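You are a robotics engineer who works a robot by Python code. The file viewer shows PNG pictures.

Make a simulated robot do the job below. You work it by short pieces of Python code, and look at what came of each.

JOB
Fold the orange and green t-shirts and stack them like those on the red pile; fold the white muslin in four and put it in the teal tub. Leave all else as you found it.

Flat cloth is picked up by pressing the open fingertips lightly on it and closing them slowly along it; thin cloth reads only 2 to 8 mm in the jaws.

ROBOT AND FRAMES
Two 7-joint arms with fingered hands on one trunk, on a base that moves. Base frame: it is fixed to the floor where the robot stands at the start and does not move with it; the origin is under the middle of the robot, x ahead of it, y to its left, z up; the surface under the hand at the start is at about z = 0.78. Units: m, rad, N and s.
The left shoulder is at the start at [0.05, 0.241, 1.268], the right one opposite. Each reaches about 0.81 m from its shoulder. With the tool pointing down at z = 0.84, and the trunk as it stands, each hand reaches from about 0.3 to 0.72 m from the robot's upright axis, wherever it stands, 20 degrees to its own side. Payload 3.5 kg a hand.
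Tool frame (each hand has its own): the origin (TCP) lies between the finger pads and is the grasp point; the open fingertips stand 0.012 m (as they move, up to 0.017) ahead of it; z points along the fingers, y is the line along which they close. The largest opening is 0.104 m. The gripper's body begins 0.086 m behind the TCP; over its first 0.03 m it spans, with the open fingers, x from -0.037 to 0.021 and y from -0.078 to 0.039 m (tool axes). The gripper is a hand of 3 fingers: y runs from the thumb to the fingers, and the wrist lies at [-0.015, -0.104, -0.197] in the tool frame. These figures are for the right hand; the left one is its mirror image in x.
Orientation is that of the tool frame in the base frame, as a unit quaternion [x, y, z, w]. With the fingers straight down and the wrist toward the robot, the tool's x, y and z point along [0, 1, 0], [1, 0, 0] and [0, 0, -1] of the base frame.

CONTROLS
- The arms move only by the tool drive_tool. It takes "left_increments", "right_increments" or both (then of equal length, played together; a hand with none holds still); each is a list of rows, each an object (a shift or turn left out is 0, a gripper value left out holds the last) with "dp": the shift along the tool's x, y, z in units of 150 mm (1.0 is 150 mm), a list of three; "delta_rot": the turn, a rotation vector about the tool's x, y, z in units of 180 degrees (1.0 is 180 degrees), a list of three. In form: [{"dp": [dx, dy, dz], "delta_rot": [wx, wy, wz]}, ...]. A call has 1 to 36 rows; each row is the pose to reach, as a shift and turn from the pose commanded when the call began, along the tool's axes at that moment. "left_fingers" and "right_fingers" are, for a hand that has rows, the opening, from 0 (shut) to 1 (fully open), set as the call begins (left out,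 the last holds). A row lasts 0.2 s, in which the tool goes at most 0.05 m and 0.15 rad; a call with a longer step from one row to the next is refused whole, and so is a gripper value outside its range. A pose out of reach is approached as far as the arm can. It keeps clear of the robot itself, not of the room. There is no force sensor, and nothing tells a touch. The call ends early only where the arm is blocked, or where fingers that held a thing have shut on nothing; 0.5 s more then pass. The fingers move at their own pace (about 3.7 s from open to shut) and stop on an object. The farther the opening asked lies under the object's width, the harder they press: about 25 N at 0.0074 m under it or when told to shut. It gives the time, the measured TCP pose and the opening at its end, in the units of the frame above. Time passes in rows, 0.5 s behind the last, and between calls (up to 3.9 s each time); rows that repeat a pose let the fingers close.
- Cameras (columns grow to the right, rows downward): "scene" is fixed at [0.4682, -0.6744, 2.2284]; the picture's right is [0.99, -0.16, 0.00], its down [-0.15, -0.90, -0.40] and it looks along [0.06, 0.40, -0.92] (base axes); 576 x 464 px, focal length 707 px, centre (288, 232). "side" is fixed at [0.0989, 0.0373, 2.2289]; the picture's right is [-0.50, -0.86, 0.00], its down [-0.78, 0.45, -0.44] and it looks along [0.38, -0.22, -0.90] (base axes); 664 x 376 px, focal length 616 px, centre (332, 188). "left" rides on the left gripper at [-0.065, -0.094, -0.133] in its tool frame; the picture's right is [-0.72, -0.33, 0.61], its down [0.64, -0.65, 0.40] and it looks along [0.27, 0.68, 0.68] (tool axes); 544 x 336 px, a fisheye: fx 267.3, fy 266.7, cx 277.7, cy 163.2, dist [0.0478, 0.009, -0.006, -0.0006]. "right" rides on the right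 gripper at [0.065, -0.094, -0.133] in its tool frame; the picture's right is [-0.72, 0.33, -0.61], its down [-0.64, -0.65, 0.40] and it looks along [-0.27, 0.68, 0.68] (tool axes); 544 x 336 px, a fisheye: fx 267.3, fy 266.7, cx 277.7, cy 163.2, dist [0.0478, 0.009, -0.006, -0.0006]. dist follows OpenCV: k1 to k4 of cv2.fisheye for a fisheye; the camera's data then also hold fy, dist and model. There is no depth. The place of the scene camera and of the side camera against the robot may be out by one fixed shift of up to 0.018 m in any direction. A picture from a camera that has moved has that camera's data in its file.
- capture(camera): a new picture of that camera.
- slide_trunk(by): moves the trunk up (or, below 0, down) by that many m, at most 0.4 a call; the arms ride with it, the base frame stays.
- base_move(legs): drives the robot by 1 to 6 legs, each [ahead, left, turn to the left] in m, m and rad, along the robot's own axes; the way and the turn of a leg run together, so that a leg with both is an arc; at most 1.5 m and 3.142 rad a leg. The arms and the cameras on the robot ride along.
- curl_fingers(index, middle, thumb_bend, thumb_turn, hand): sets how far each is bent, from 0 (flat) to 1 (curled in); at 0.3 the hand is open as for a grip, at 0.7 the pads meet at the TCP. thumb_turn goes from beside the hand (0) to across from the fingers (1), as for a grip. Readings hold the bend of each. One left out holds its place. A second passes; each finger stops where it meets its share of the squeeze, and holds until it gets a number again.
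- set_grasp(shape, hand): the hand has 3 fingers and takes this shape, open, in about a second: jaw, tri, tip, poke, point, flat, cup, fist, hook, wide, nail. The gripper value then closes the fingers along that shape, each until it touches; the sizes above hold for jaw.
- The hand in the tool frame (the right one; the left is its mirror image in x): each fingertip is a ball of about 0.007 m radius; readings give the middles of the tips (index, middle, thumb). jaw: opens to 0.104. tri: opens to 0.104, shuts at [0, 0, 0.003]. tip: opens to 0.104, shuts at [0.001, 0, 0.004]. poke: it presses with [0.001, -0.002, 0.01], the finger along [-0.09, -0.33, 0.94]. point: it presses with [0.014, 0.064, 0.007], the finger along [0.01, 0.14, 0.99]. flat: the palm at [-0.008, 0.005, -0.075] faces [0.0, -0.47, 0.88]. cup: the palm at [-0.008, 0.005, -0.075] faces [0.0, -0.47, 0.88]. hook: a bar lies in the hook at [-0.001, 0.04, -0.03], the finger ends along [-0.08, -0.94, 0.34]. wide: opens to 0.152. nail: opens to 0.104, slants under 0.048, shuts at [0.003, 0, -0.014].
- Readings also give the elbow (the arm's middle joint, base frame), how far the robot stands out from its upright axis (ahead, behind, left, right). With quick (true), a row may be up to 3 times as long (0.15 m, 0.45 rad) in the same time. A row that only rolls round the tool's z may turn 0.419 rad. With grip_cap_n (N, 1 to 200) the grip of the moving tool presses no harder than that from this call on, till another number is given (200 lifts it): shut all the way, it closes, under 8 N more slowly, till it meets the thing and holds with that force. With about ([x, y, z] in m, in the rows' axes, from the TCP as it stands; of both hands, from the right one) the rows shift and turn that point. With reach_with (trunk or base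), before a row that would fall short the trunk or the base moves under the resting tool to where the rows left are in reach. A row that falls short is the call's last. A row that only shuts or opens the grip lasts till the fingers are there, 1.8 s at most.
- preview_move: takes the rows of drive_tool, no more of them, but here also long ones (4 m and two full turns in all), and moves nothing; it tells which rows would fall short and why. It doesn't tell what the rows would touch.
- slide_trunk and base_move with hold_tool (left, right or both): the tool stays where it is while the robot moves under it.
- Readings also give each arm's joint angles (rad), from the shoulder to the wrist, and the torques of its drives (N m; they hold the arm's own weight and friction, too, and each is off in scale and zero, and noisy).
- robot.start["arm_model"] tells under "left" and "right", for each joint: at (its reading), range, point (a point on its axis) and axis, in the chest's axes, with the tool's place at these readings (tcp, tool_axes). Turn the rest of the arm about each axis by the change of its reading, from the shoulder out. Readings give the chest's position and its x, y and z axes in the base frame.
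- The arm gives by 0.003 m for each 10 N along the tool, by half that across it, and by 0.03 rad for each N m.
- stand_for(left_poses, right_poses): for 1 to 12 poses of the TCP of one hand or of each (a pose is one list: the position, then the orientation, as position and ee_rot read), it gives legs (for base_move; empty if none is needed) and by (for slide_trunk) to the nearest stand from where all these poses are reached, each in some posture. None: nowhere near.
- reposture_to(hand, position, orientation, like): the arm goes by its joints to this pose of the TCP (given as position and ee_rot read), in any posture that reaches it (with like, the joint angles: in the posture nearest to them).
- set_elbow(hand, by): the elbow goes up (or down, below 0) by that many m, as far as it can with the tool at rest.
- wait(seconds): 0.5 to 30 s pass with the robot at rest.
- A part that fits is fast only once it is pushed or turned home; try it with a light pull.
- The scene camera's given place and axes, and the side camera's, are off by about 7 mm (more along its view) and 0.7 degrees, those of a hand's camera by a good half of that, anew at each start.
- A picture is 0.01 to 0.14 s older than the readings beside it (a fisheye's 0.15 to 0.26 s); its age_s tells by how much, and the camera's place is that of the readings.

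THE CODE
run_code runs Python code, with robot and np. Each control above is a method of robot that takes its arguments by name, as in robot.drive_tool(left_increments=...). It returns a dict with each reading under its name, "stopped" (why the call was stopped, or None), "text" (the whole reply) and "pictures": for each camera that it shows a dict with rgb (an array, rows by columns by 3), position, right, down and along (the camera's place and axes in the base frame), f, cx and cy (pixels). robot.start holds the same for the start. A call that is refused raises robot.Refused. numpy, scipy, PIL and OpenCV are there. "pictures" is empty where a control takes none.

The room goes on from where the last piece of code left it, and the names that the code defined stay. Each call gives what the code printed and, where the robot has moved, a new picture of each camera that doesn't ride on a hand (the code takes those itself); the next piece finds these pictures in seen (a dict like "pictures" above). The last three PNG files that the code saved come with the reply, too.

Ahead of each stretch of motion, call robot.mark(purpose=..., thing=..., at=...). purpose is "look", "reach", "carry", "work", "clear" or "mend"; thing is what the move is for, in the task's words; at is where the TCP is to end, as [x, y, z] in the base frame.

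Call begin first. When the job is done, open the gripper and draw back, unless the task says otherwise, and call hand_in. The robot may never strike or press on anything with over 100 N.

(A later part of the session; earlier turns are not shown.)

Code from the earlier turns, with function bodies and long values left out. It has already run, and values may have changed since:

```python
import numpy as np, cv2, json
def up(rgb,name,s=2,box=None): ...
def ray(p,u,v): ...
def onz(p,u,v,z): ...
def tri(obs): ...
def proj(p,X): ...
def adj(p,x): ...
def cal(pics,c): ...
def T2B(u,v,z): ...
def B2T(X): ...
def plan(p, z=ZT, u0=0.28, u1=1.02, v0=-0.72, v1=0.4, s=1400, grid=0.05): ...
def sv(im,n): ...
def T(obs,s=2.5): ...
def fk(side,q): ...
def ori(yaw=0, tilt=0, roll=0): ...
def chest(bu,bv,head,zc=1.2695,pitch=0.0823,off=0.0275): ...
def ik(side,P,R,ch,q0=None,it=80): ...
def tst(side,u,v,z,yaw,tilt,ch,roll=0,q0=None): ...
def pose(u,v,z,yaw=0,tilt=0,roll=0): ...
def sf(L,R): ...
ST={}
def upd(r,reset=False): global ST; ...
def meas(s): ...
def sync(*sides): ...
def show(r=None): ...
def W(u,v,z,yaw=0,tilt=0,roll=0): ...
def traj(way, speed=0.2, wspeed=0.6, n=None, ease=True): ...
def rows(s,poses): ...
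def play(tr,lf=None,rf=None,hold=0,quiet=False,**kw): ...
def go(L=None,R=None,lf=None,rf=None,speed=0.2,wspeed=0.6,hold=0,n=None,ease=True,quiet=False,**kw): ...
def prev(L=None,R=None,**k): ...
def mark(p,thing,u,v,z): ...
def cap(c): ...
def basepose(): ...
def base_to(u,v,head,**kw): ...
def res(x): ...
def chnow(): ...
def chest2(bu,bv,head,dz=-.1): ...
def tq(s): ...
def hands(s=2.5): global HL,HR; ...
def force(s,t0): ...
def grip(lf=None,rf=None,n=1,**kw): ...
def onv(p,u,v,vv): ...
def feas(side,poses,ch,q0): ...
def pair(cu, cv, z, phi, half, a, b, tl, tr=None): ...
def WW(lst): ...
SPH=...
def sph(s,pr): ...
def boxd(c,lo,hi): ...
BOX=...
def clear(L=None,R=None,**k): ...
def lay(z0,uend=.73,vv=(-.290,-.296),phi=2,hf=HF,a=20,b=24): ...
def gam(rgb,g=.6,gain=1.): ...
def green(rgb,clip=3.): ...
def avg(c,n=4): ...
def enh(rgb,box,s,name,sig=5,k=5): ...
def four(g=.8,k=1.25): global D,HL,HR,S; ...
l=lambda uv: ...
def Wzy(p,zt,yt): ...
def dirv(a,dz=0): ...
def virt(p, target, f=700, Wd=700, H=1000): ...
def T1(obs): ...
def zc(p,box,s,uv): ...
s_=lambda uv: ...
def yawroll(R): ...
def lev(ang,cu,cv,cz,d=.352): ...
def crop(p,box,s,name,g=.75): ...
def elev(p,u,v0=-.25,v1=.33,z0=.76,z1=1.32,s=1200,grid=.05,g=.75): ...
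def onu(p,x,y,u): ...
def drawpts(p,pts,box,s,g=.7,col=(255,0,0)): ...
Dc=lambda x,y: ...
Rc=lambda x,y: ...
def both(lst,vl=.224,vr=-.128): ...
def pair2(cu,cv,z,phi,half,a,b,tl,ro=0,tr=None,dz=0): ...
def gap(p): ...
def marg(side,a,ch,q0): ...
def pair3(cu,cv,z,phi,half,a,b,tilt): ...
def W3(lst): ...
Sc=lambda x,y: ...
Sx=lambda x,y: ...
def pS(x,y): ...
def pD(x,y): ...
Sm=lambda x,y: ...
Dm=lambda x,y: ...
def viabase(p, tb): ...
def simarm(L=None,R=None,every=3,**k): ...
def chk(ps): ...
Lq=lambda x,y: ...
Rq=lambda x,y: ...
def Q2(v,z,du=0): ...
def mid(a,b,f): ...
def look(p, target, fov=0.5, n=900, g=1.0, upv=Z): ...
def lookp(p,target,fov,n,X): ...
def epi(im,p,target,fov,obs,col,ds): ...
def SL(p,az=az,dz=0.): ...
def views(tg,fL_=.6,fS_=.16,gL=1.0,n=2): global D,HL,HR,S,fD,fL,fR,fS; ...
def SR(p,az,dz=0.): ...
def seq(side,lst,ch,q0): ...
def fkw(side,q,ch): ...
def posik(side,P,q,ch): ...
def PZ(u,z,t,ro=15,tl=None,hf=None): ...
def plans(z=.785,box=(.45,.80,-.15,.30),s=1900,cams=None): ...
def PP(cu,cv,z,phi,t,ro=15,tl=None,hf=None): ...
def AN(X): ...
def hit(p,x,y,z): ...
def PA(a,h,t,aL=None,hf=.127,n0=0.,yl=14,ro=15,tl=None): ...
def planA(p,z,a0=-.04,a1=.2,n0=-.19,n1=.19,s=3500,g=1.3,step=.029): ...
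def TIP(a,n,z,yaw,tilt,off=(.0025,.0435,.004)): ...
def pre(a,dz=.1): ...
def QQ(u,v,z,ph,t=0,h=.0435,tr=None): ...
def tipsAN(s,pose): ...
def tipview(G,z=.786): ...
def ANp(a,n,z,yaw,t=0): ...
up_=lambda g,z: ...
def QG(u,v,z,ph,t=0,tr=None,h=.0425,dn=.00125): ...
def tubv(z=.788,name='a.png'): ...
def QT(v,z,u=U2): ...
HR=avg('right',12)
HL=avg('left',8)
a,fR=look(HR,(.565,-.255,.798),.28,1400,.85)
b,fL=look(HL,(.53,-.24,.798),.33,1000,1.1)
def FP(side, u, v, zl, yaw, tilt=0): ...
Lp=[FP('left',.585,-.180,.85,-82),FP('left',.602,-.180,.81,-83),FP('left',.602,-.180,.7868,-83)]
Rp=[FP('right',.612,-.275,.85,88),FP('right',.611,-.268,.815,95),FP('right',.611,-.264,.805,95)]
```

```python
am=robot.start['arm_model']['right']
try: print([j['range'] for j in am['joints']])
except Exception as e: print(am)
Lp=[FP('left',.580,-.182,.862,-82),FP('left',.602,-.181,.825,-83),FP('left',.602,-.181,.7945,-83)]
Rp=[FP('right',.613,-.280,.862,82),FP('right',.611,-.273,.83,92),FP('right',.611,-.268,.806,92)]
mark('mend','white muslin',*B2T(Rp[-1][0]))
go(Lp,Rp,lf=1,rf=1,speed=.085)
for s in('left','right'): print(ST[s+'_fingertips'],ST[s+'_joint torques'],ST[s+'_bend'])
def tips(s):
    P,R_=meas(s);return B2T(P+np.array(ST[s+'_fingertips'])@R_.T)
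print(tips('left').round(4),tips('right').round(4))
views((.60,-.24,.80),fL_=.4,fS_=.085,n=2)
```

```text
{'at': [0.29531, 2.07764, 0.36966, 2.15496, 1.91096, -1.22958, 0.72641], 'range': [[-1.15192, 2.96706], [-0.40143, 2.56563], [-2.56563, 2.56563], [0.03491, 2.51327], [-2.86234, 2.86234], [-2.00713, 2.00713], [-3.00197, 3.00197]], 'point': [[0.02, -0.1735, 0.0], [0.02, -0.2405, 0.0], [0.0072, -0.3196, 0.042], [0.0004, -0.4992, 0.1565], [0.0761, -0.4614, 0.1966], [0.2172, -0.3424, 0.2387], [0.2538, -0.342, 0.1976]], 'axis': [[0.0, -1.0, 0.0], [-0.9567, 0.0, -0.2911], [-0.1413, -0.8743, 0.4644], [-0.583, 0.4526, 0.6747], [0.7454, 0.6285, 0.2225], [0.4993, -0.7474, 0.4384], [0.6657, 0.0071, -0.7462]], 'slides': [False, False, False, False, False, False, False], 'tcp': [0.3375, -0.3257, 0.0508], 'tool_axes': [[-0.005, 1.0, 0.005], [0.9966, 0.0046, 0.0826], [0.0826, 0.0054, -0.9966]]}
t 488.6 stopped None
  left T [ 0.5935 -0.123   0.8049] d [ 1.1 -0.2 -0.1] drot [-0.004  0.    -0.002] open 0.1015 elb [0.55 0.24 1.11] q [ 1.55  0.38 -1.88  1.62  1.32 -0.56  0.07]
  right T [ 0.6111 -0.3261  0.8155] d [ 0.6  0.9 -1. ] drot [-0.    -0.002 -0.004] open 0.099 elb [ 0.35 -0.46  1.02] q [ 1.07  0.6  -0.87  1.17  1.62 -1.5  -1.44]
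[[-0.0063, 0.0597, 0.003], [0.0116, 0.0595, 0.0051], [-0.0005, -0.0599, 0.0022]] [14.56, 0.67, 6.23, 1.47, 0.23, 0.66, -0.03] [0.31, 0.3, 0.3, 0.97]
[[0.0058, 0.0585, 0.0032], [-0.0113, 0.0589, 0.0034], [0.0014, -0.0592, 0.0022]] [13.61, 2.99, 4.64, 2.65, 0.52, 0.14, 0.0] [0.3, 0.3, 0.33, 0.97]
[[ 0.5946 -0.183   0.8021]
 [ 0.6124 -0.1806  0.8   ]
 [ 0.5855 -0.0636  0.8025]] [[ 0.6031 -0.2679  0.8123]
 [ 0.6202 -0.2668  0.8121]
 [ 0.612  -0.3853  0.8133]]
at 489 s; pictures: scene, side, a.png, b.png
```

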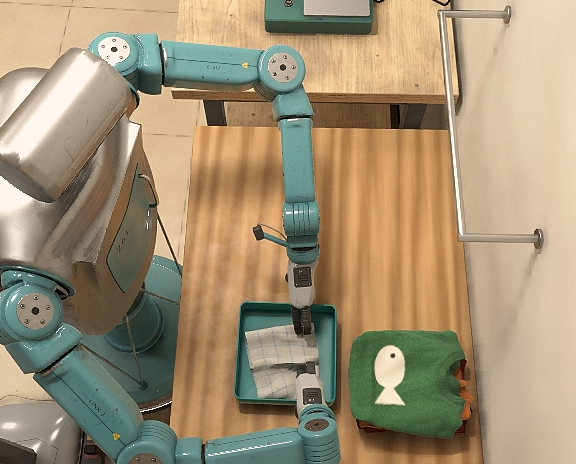

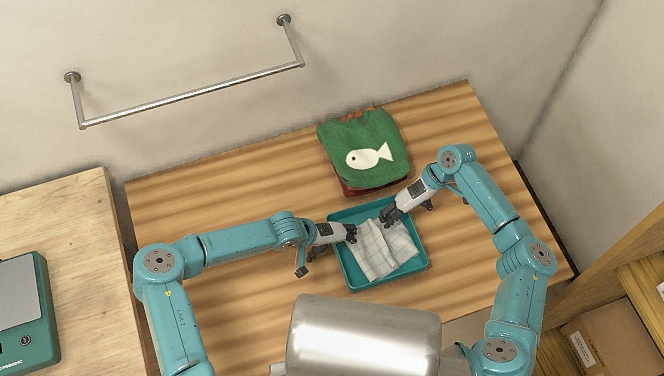

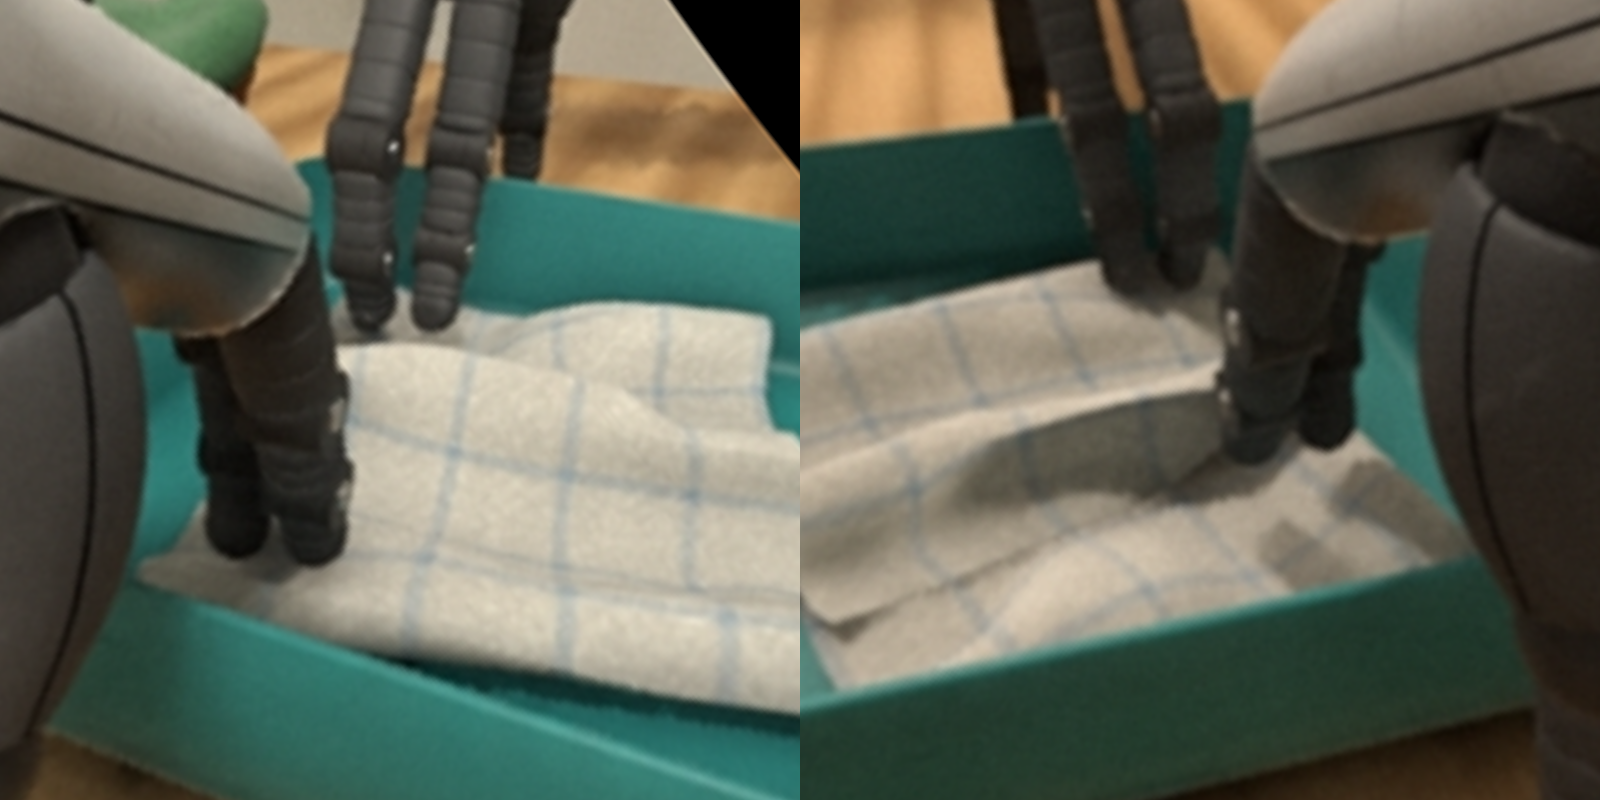

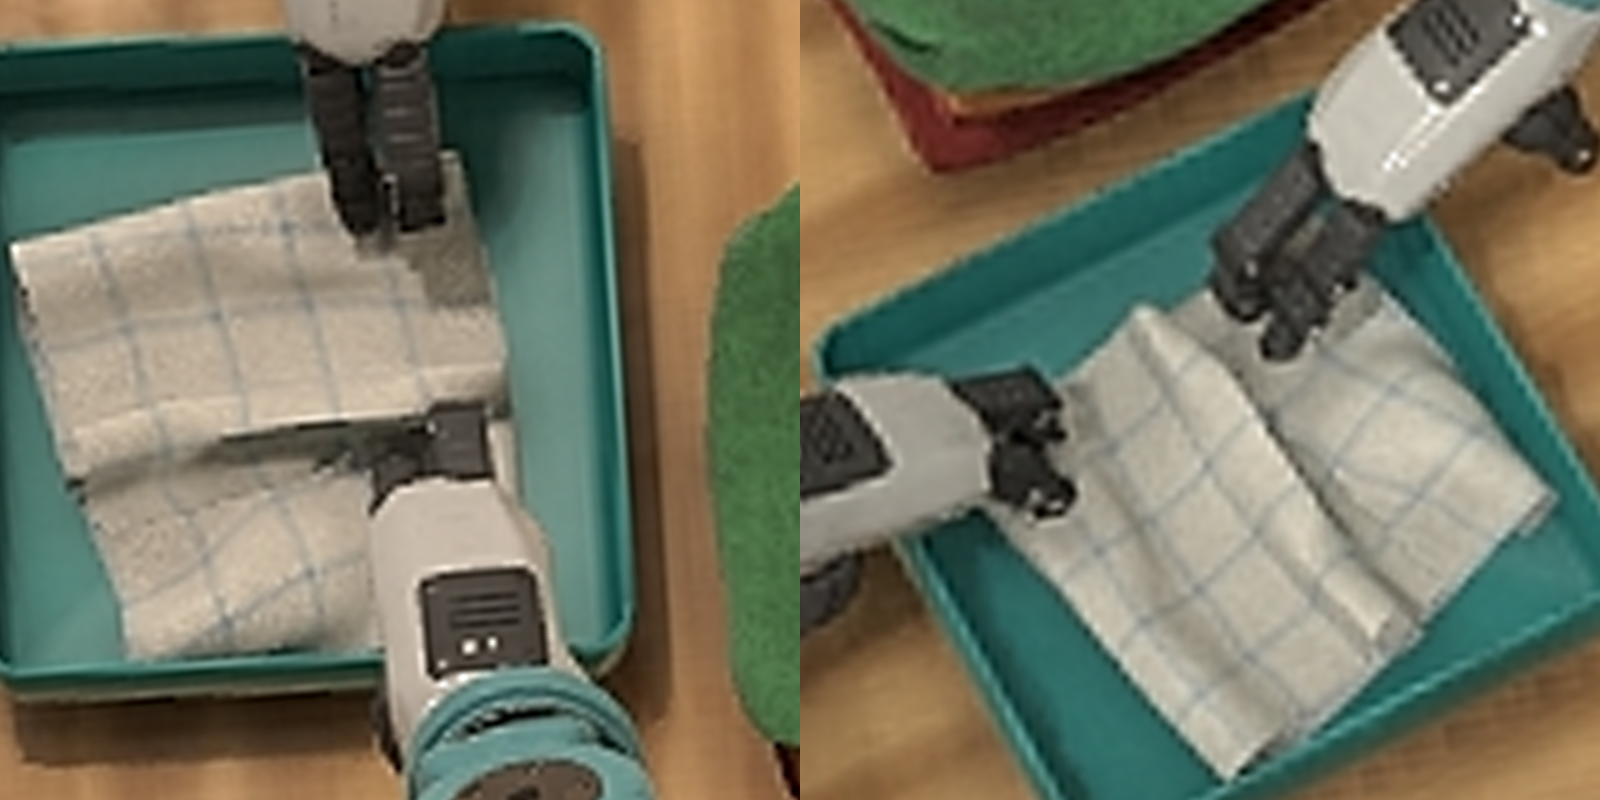

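```python
mark('mend','white muslin',*B2T(FP('right',.609,-.229,.797,92)[0]))
r=upd(robot.curl_fingers(thumb_bend=.13,hand='right'));print(ST['right_fingertips'],ST['right_bend'])
pin=FP('left',.602,-.181,.7870,-83)
go([pin,pin,pin],[FP('right',.611,-.256,.807,92),FP('right',.610,-.238,.8035,92),FP('right',.609,-.230,.797,92)],speed=.03)
for s in('left','right'): print(ST[s+'_fingertips'],ST[s+'_joint torques'],ST[s+'_bend'])
print(tips('left').round(4),tips('right').round(4))
views((.60,-.24,.80),fL_=.35,fS_=.085,n=2)
```

```text
[[0.0058, 0.0585, 0.0032], [-0.0113, 0.0589, 0.0034], [-0.0013, -0.0709, -0.0027]] [0.3, 0.3, 0.22, 0.97]
t 491.5 stopped None
  left T [ 0.5935 -0.123   0.7977] d [ 1.2 -0.2  0.2] drot [-0.004  0.    -0.002] open 0.1015 elb [0.54 0.24 1.1 ] q [ 1.53  0.37 -1.88  1.6   1.32 -0.55  0.06]
  right T [ 0.6094 -0.2877  0.8069] d [ 0.8  1.4 -0.6] drot [-0.002 -0.002 -0.004] open 0.1159 elb [ 0.35 -0.45  1.01] q [ 1.05  0.57 -0.92  1.23  1.6  -1.44 -1.36]
[[-0.0063, 0.0597, 0.003], [0.0101, 0.0594, 0.0038], [-0.0005, -0.0599, 0.0022]] [14.76, 0.36, 6.35, 1.55, 0.29, 0.6, -0.07] [0.31, 0.3, 0.3, 0.97]
[[0.0058, 0.0585, 0.0032], [-0.0113, 0.0589, 0.0034], [-0.0013, -0.0727, -0.0038]] [13.0, 2.82, 4.48, 2.33, 0.46, 0.17, -0.08] [0.3, 0.3, 0.14, 0.97]
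[[ 0.5947 -0.183   0.7949]
 [ 0.611  -0.1807  0.7941]
 [ 0.5856 -0.0636  0.7953]] [[ 0.6014 -0.2295  0.8038]
 [ 0.6184 -0.2284  0.8036]
 [ 0.6135 -0.3603  0.8105]]
at 492 s; pictures: scene, side, a.png, b.png
```

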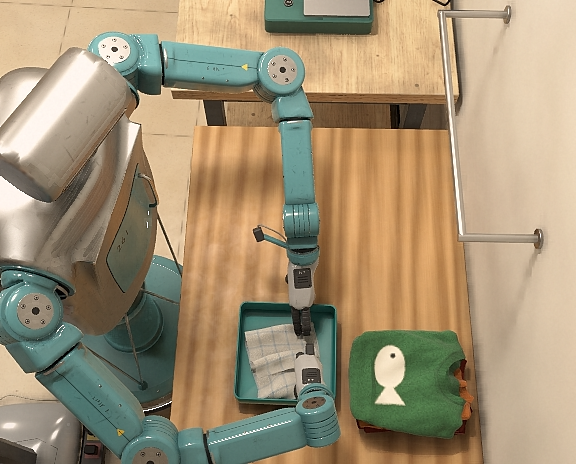

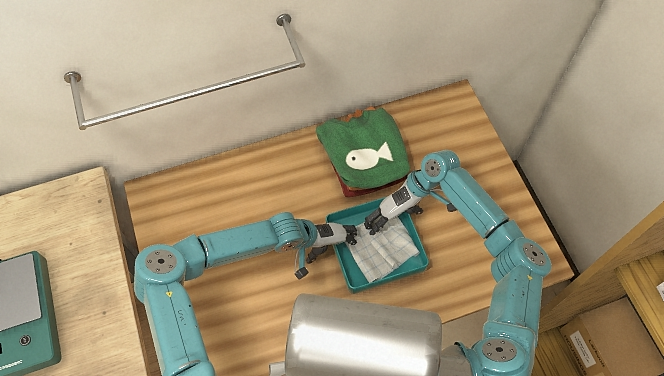

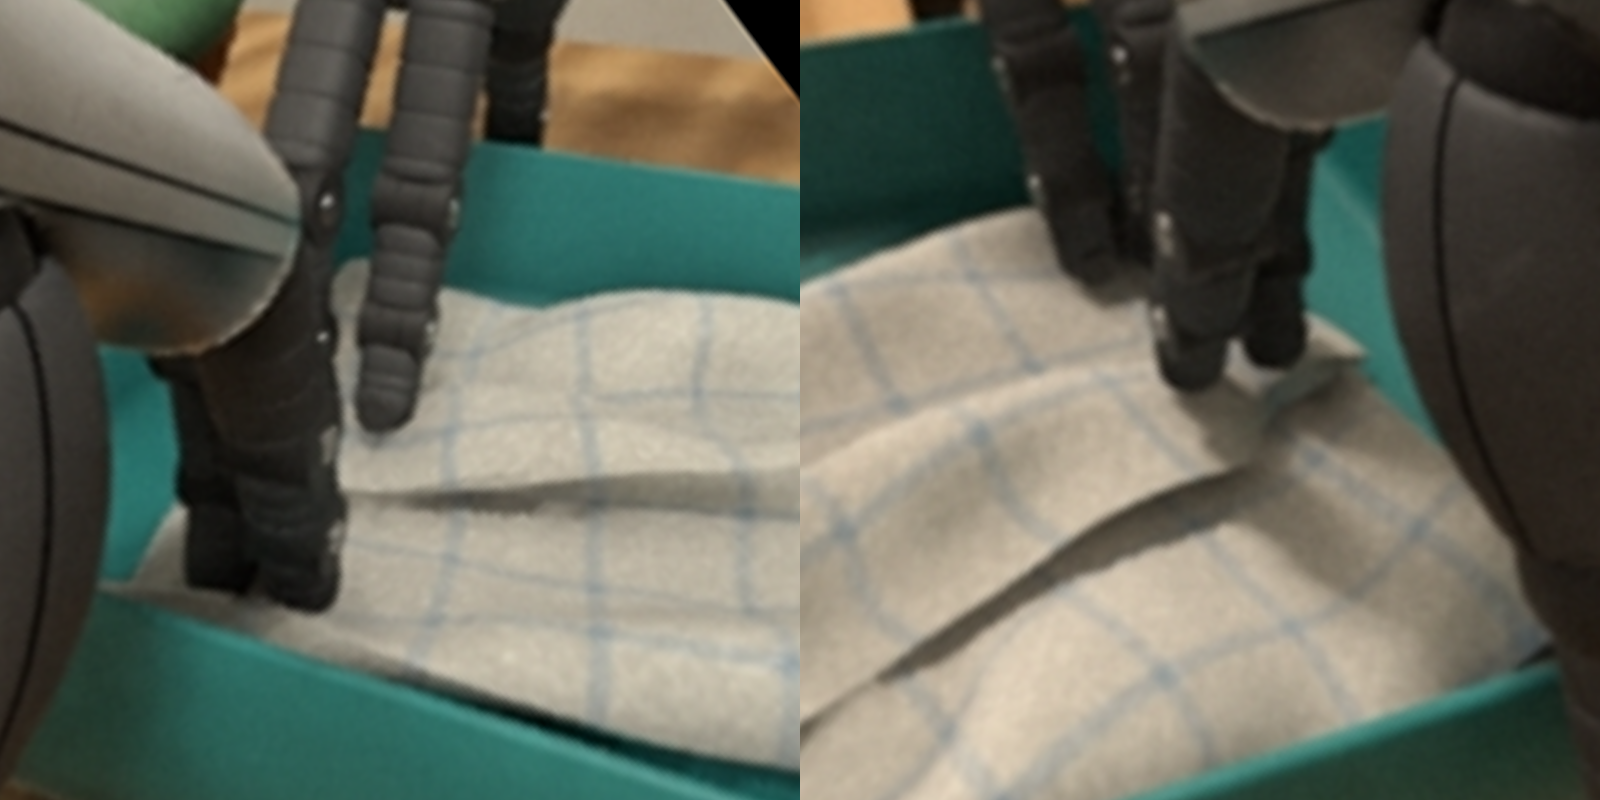

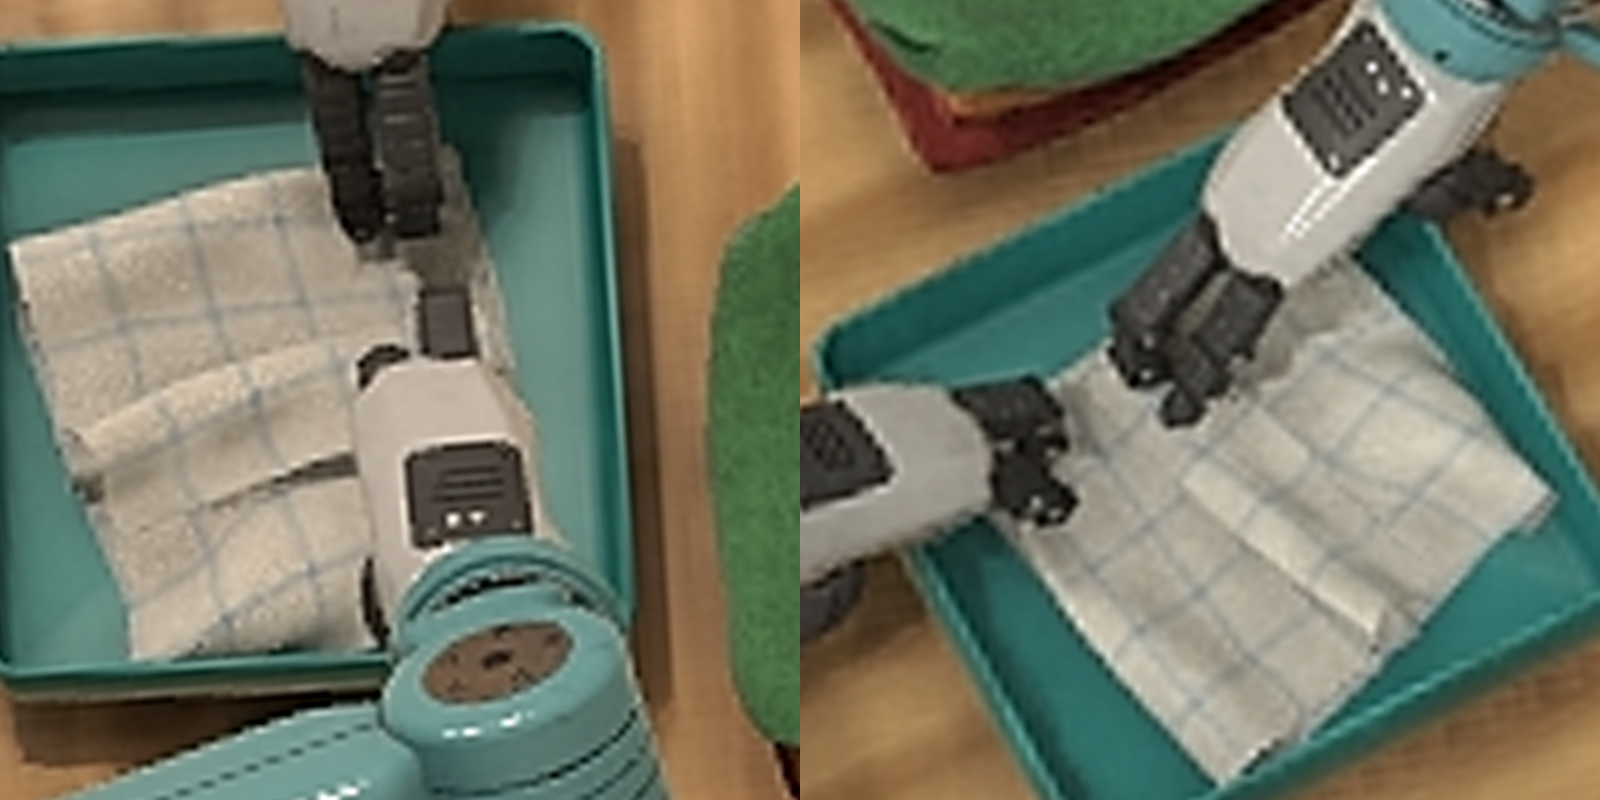

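```python
HR=avg('right',10)
a,fR=look(HR,(.612,-.24,.795),.2,1200,.7);sv(a,'a.png')
sv(plan(HR,.794,.50,.66,-.33,-.17,s=6000,grid=.01),'b.png')
```

```text
at 492 s; pictures: a.png, b.png
```

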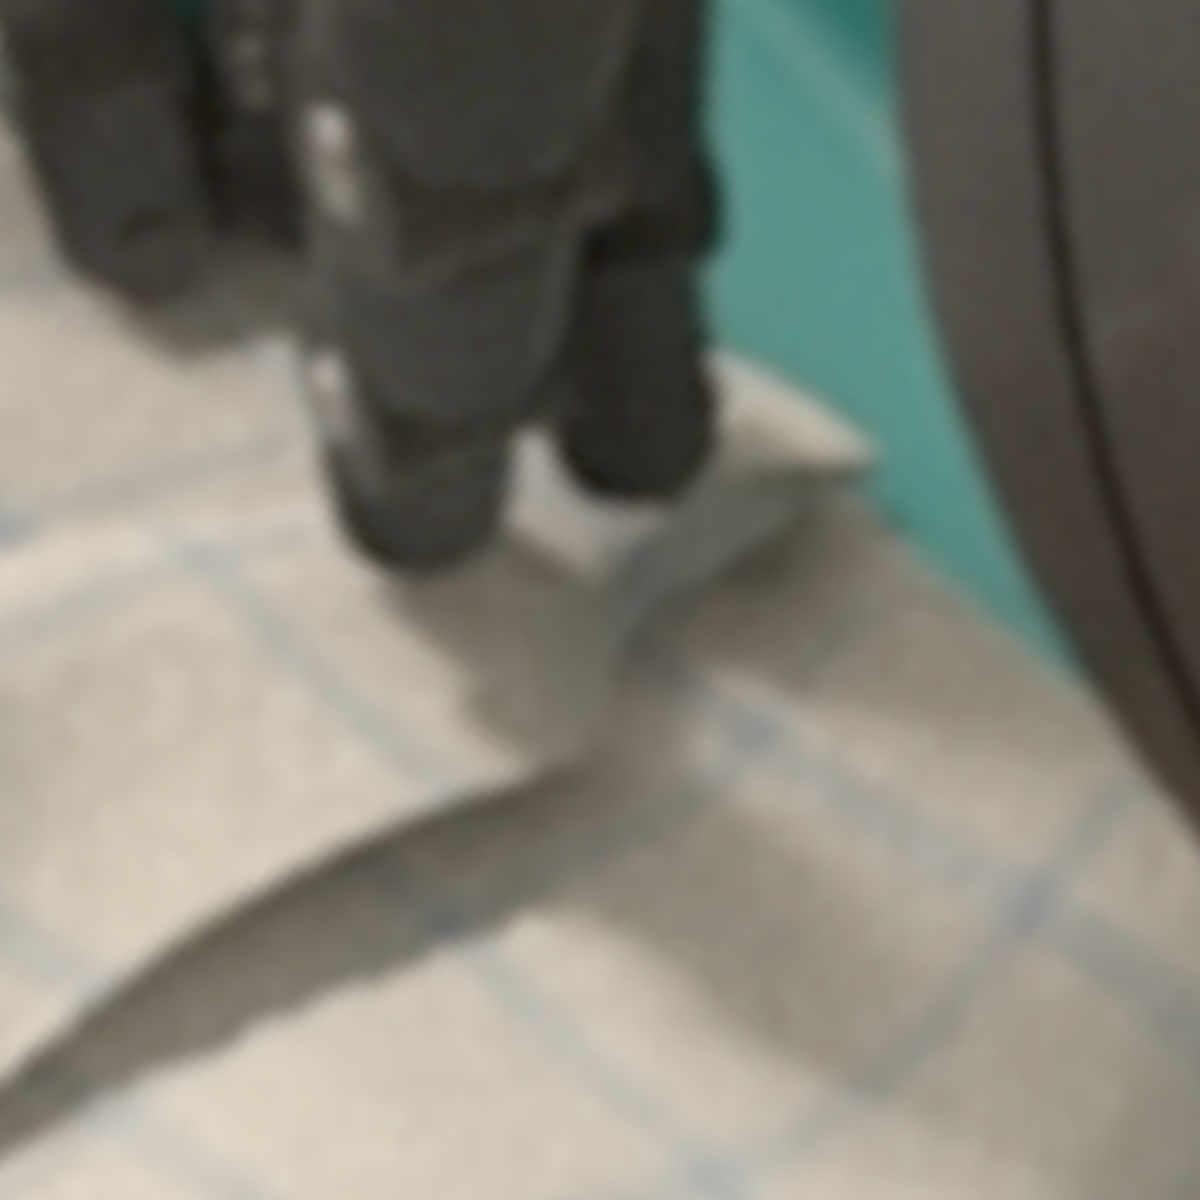

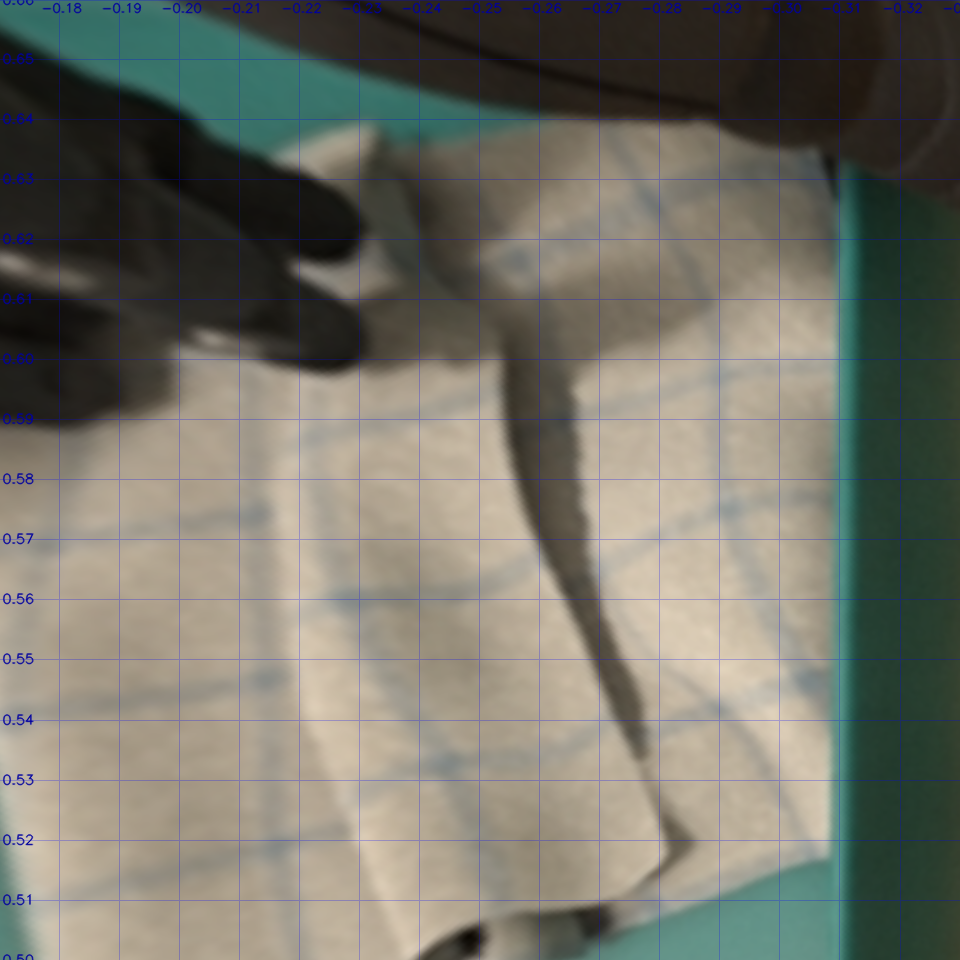

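```python
tg=FP('right',.610,-.2145,.7945,92)
mark('mend','white muslin',*B2T(tg[0]))
r=upd(robot.curl_fingers(thumb_bend=.0,hand='right'));print(ST['right_fingertips'],ST['right_bend'])
pin=FP('left',.602,-.181,.7850,-83)
go([pin],[tg],speed=.025)
for s in('left','right'): print(ST[s+'_fingertips'],ST[s+'_joint torques'],ST[s+'_bend'])
print(tips('left').round(4),tips('right').round(4))
HR=avg('right',8);HL=avg('left',4)
a,fR=look(HR,(.612,-.23,.795),.25,900,.7);b,fL=look(HL,(.60,-.23,.795),.3,900,.9);sv(np.hstack([a,b]),'a.png')
sv(plan(HR,.794,.50,.66,-.33,-.17,s=6000,grid=.01),'b.png')
```

```text
[[0.0058, 0.0585, 0.0032], [-0.0113, 0.0589, 0.0034], [-0.0006, -0.0708, -0.0031]] [0.3, 0.3, 0.21, 0.97]
t 494.4 stopped None
  left T [ 0.5934 -0.1236  0.7966] d [ 1.  -0.9  1.1] drot [-0.01   0.    -0.002] open 0.1015 elb [0.54 0.24 1.1 ] q [ 1.52  0.37 -1.88  1.6   1.31 -0.54  0.06]
  right T [ 0.6101 -0.2723  0.8041] d [ 0.5  1.2 -0.9] drot [ 0.     0.    -0.004] open 0.122 elb [ 0.36 -0.44  1.01] q [ 1.05  0.55 -0.93  1.25  1.58 -1.42 -1.33]
[[-0.0063, 0.0597, 0.003], [0.0111, 0.0586, 0.0036], [-0.0005, -0.0599, 0.0022]] [13.02, 1.46, 5.24, 1.35, 0.16, 0.27, -0.04] [0.31, 0.3, 0.3, 0.97]
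[[0.0058, 0.0585, 0.0032], [-0.0113, 0.0589, 0.0034], [-0.0022, -0.0776, -0.0085]] [14.15, 1.99, 4.57, 2.73, 0.64, 0.43, -0.07] [0.3, 0.3, 0.0, 1.0]
[[ 0.5945 -0.1837  0.7942]
 [ 0.6117 -0.1804  0.7936]
 [ 0.5854 -0.0643  0.7938]] [[ 0.602  -0.2141  0.8009]
 [ 0.6191 -0.213   0.8007]
 [ 0.6152 -0.3498  0.8126]]
at 494 s; pictures: scene, side, a.png, b.png
```

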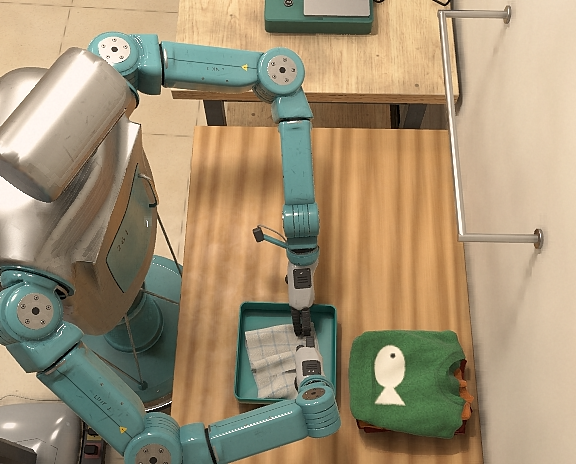

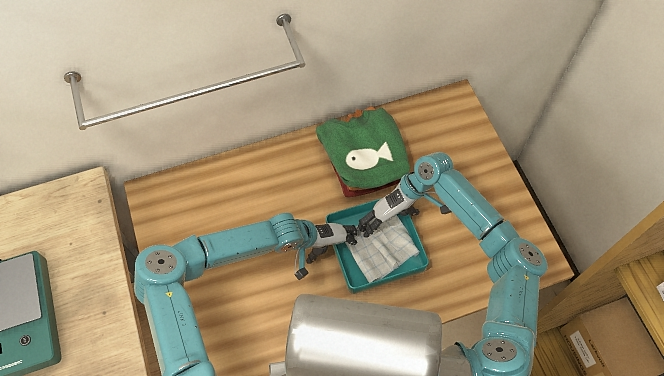

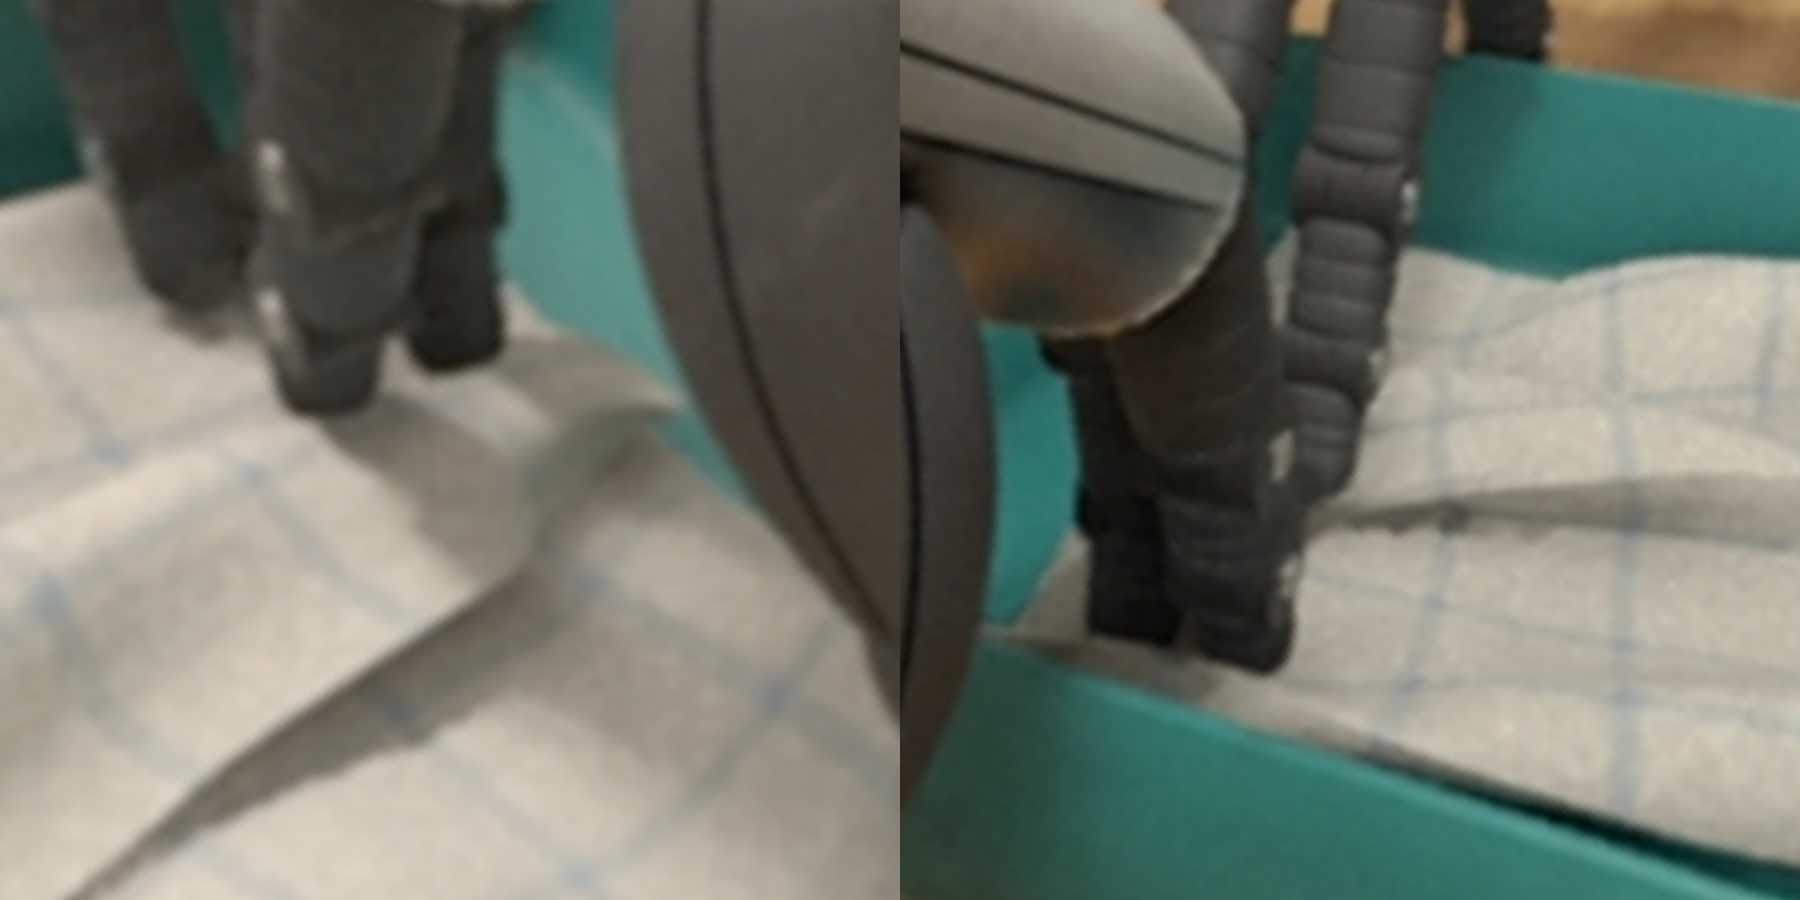

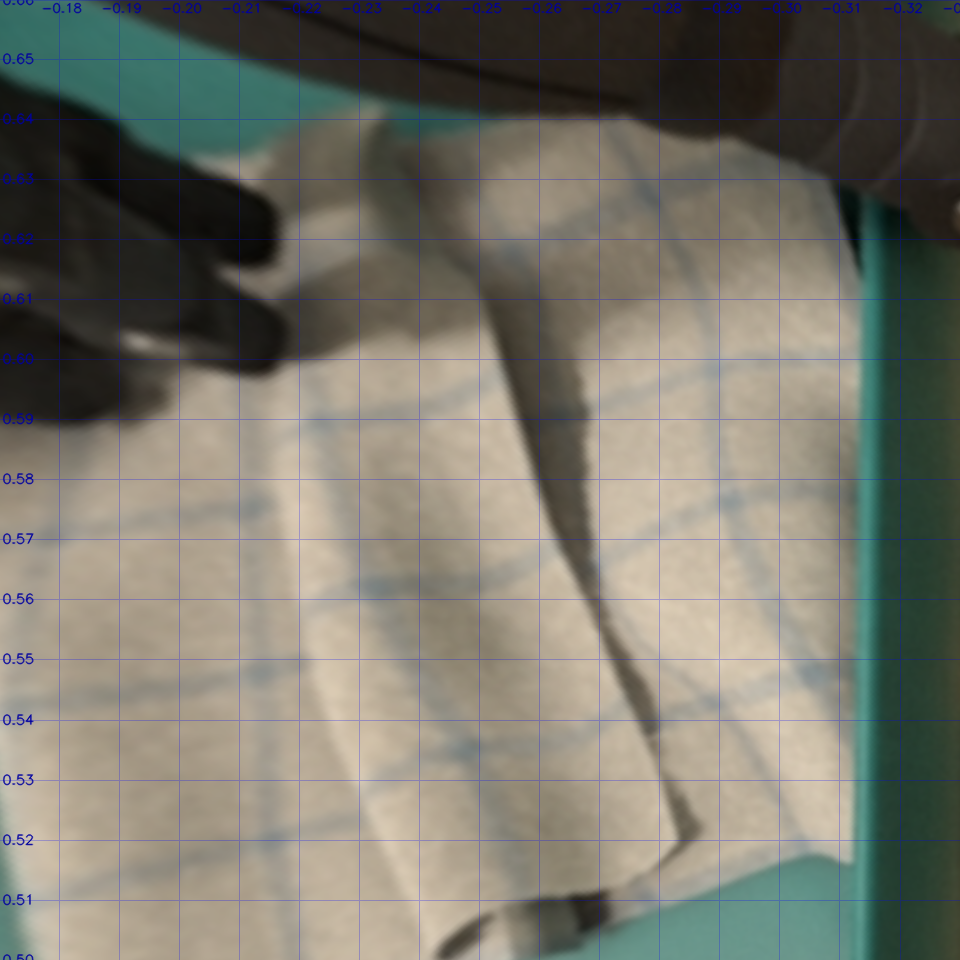

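```python
pin=FP('left',.602,-.181,.7842,-83)
Rp=[FP('right',.607,-.226,.7975,92),FP('right',.604,-.240,.7945,92),FP('right',.604,-.243,.7882,92),FP('right',.607,-.268,.7882,92)]
mark('work','white muslin',*B2T(Rp[-1][0]))
go([pin]*4,Rp,speed=.028)
for s in('left','right'): print(ST[s+'_fingertips'],ST[s+'_joint torques'],ST[s+'_bend'])
print(tips('left').round(4),tips('right').round(4))
def lk(tg=(.60,-.25,.795)):
    global HR,HL,fR,fL
    HR=avg('right',6);HL=avg('left',4)
    a,fR=look(HR,tg,.38,900,.7);b,fL=look(HL,tg,.38,900,.9);sv(np.hstack([b,a]),'a.png')
    sv(np.hstack([plan(p,.792,.47,.66,-.335,-.15,s=4500,grid=.01) for p in(HL,HR)]),'b.png')
lk()
```

```text
t 497.1 stopped None
  left T [ 0.5936 -0.1237  0.7963] d [ 1.2 -0.9  1.6] drot [-0.01   0.    -0.002] open 0.1015 elb [0.54 0.24 1.1 ] q [ 1.52  0.37 -1.88  1.6   1.31 -0.54  0.06]
  right T [ 0.6066 -0.3259  0.7982] d [ 0.1  1.1 -0.5] drot [-0.002 -0.002 -0.004] open 0.121 elb [ 0.35 -0.46  1.02] q [ 1.04  0.61 -0.89  1.15  1.62 -1.47 -1.47]
[[-0.0063, 0.0597, 0.003], [0.0111, 0.0586, 0.0036], [-0.0005, -0.0599, 0.0022]] [13.3, 0.54, 4.99, 1.42, 0.36, 0.03, -0.08] [0.31, 0.3, 0.3, 0.97]
[[0.0058, 0.0585, 0.0032], [-0.0111, 0.0604, 0.0044], [-0.003, -0.0768, -0.0071]] [13.15, 3.26, 4.17, 2.81, 0.5, -0.01, -0.05] [0.3, 0.3, 0.0, 0.97]
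[[ 0.5948 -0.1837  0.7939]
 [ 0.6119 -0.1805  0.7933]
 [ 0.5856 -0.0643  0.7935]] [[ 0.5986 -0.2677  0.7951]
 [ 0.6154 -0.2651  0.7939]
 [ 0.6126 -0.4026  0.8051]]
at 497 s; pictures: scene, side, a.png, b.png
```

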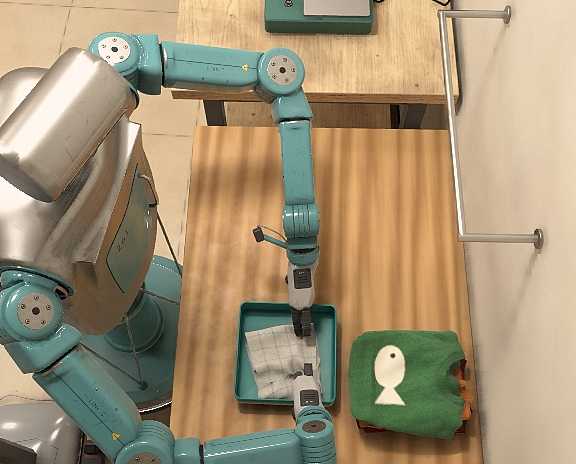

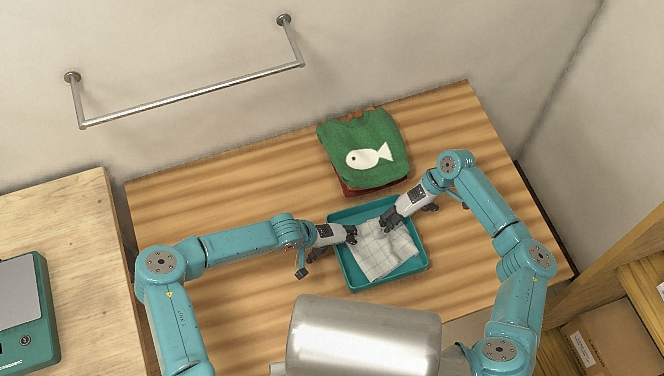

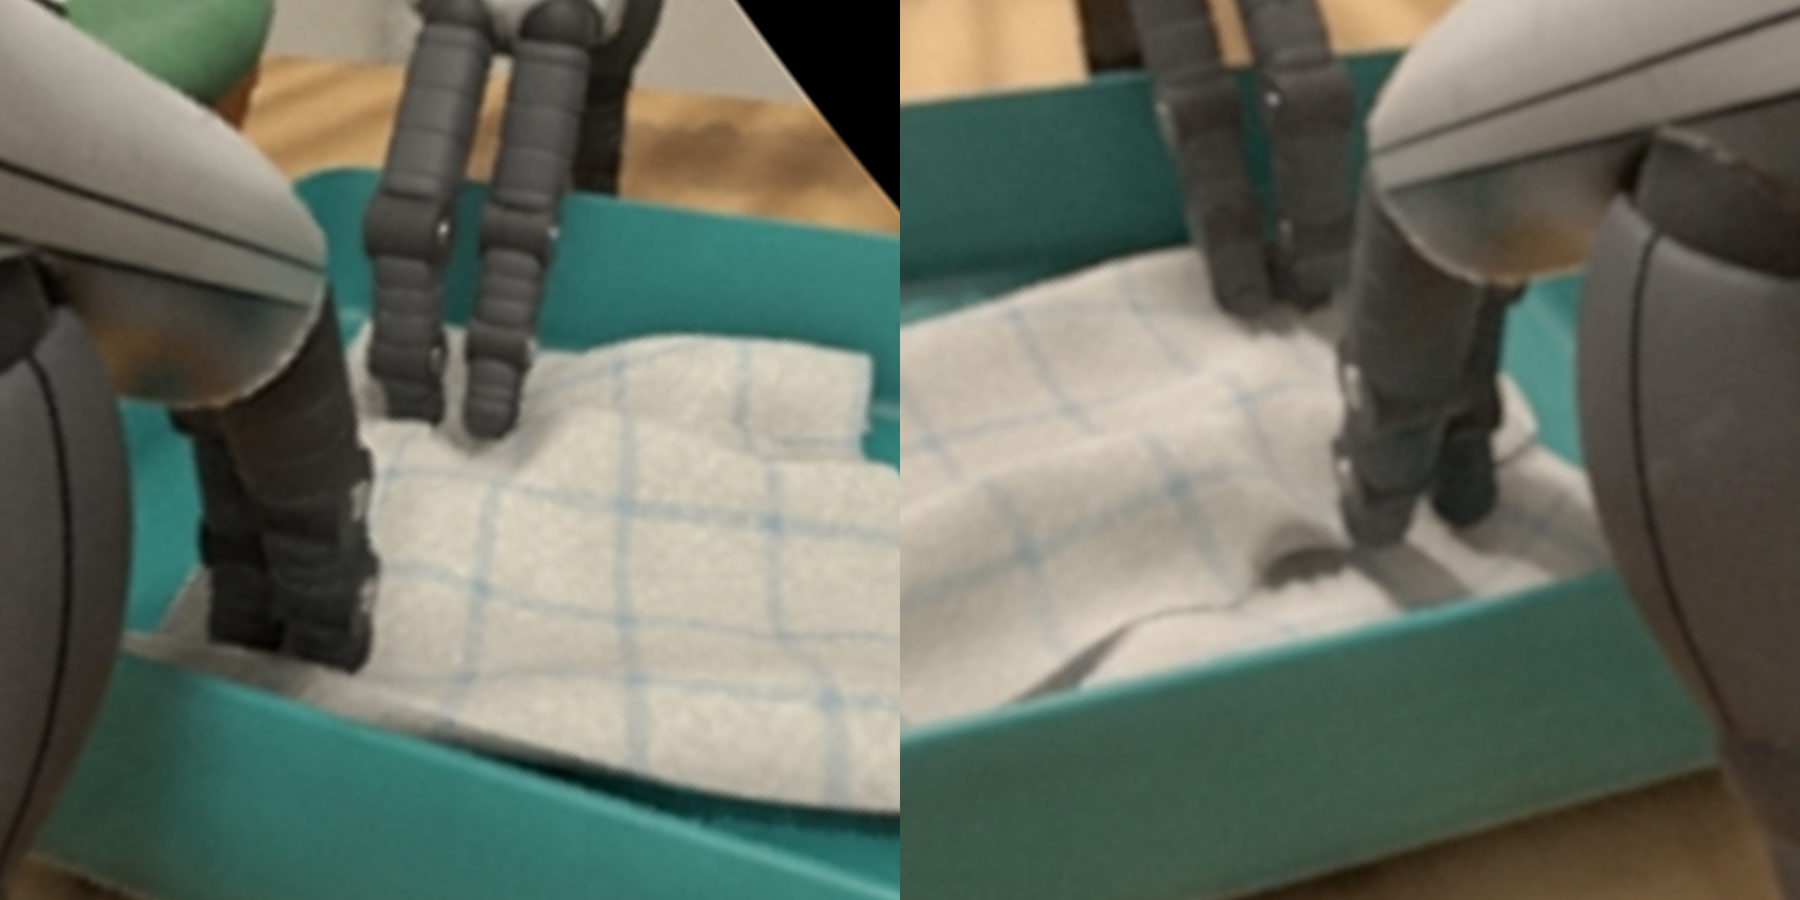

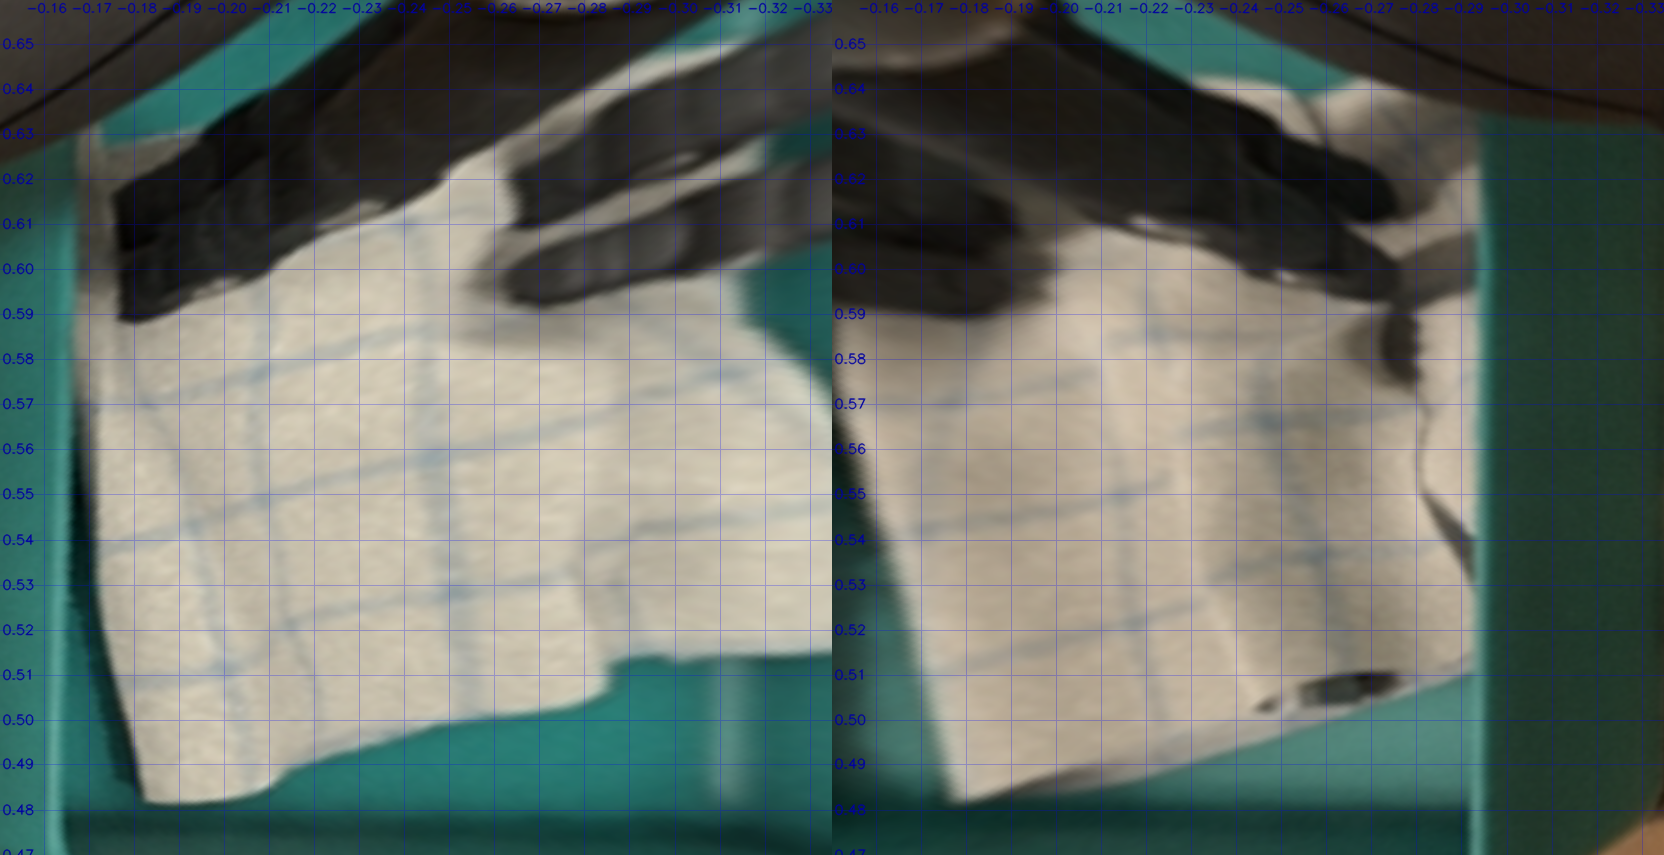

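```python
HR=avg('right',12);HL=avg('left',8);S=avg('scene',4);D=avg('side',4)
a,fR=look(HR,(.605,-.262,.793),.22,1100,.7);sv(a,'a.png')
b,fL=look(HL,(.605,-.262,.793),.2,1000,1.2);sv(b,'b.png')
sv(np.hstack([plan(p,.792,.47,.66,-.335,-.15,s=4500,grid=.01) for p in(D,S)]),'c.png')
```

```text
at 497 s; pictures: a.png, b.png, c.png
```

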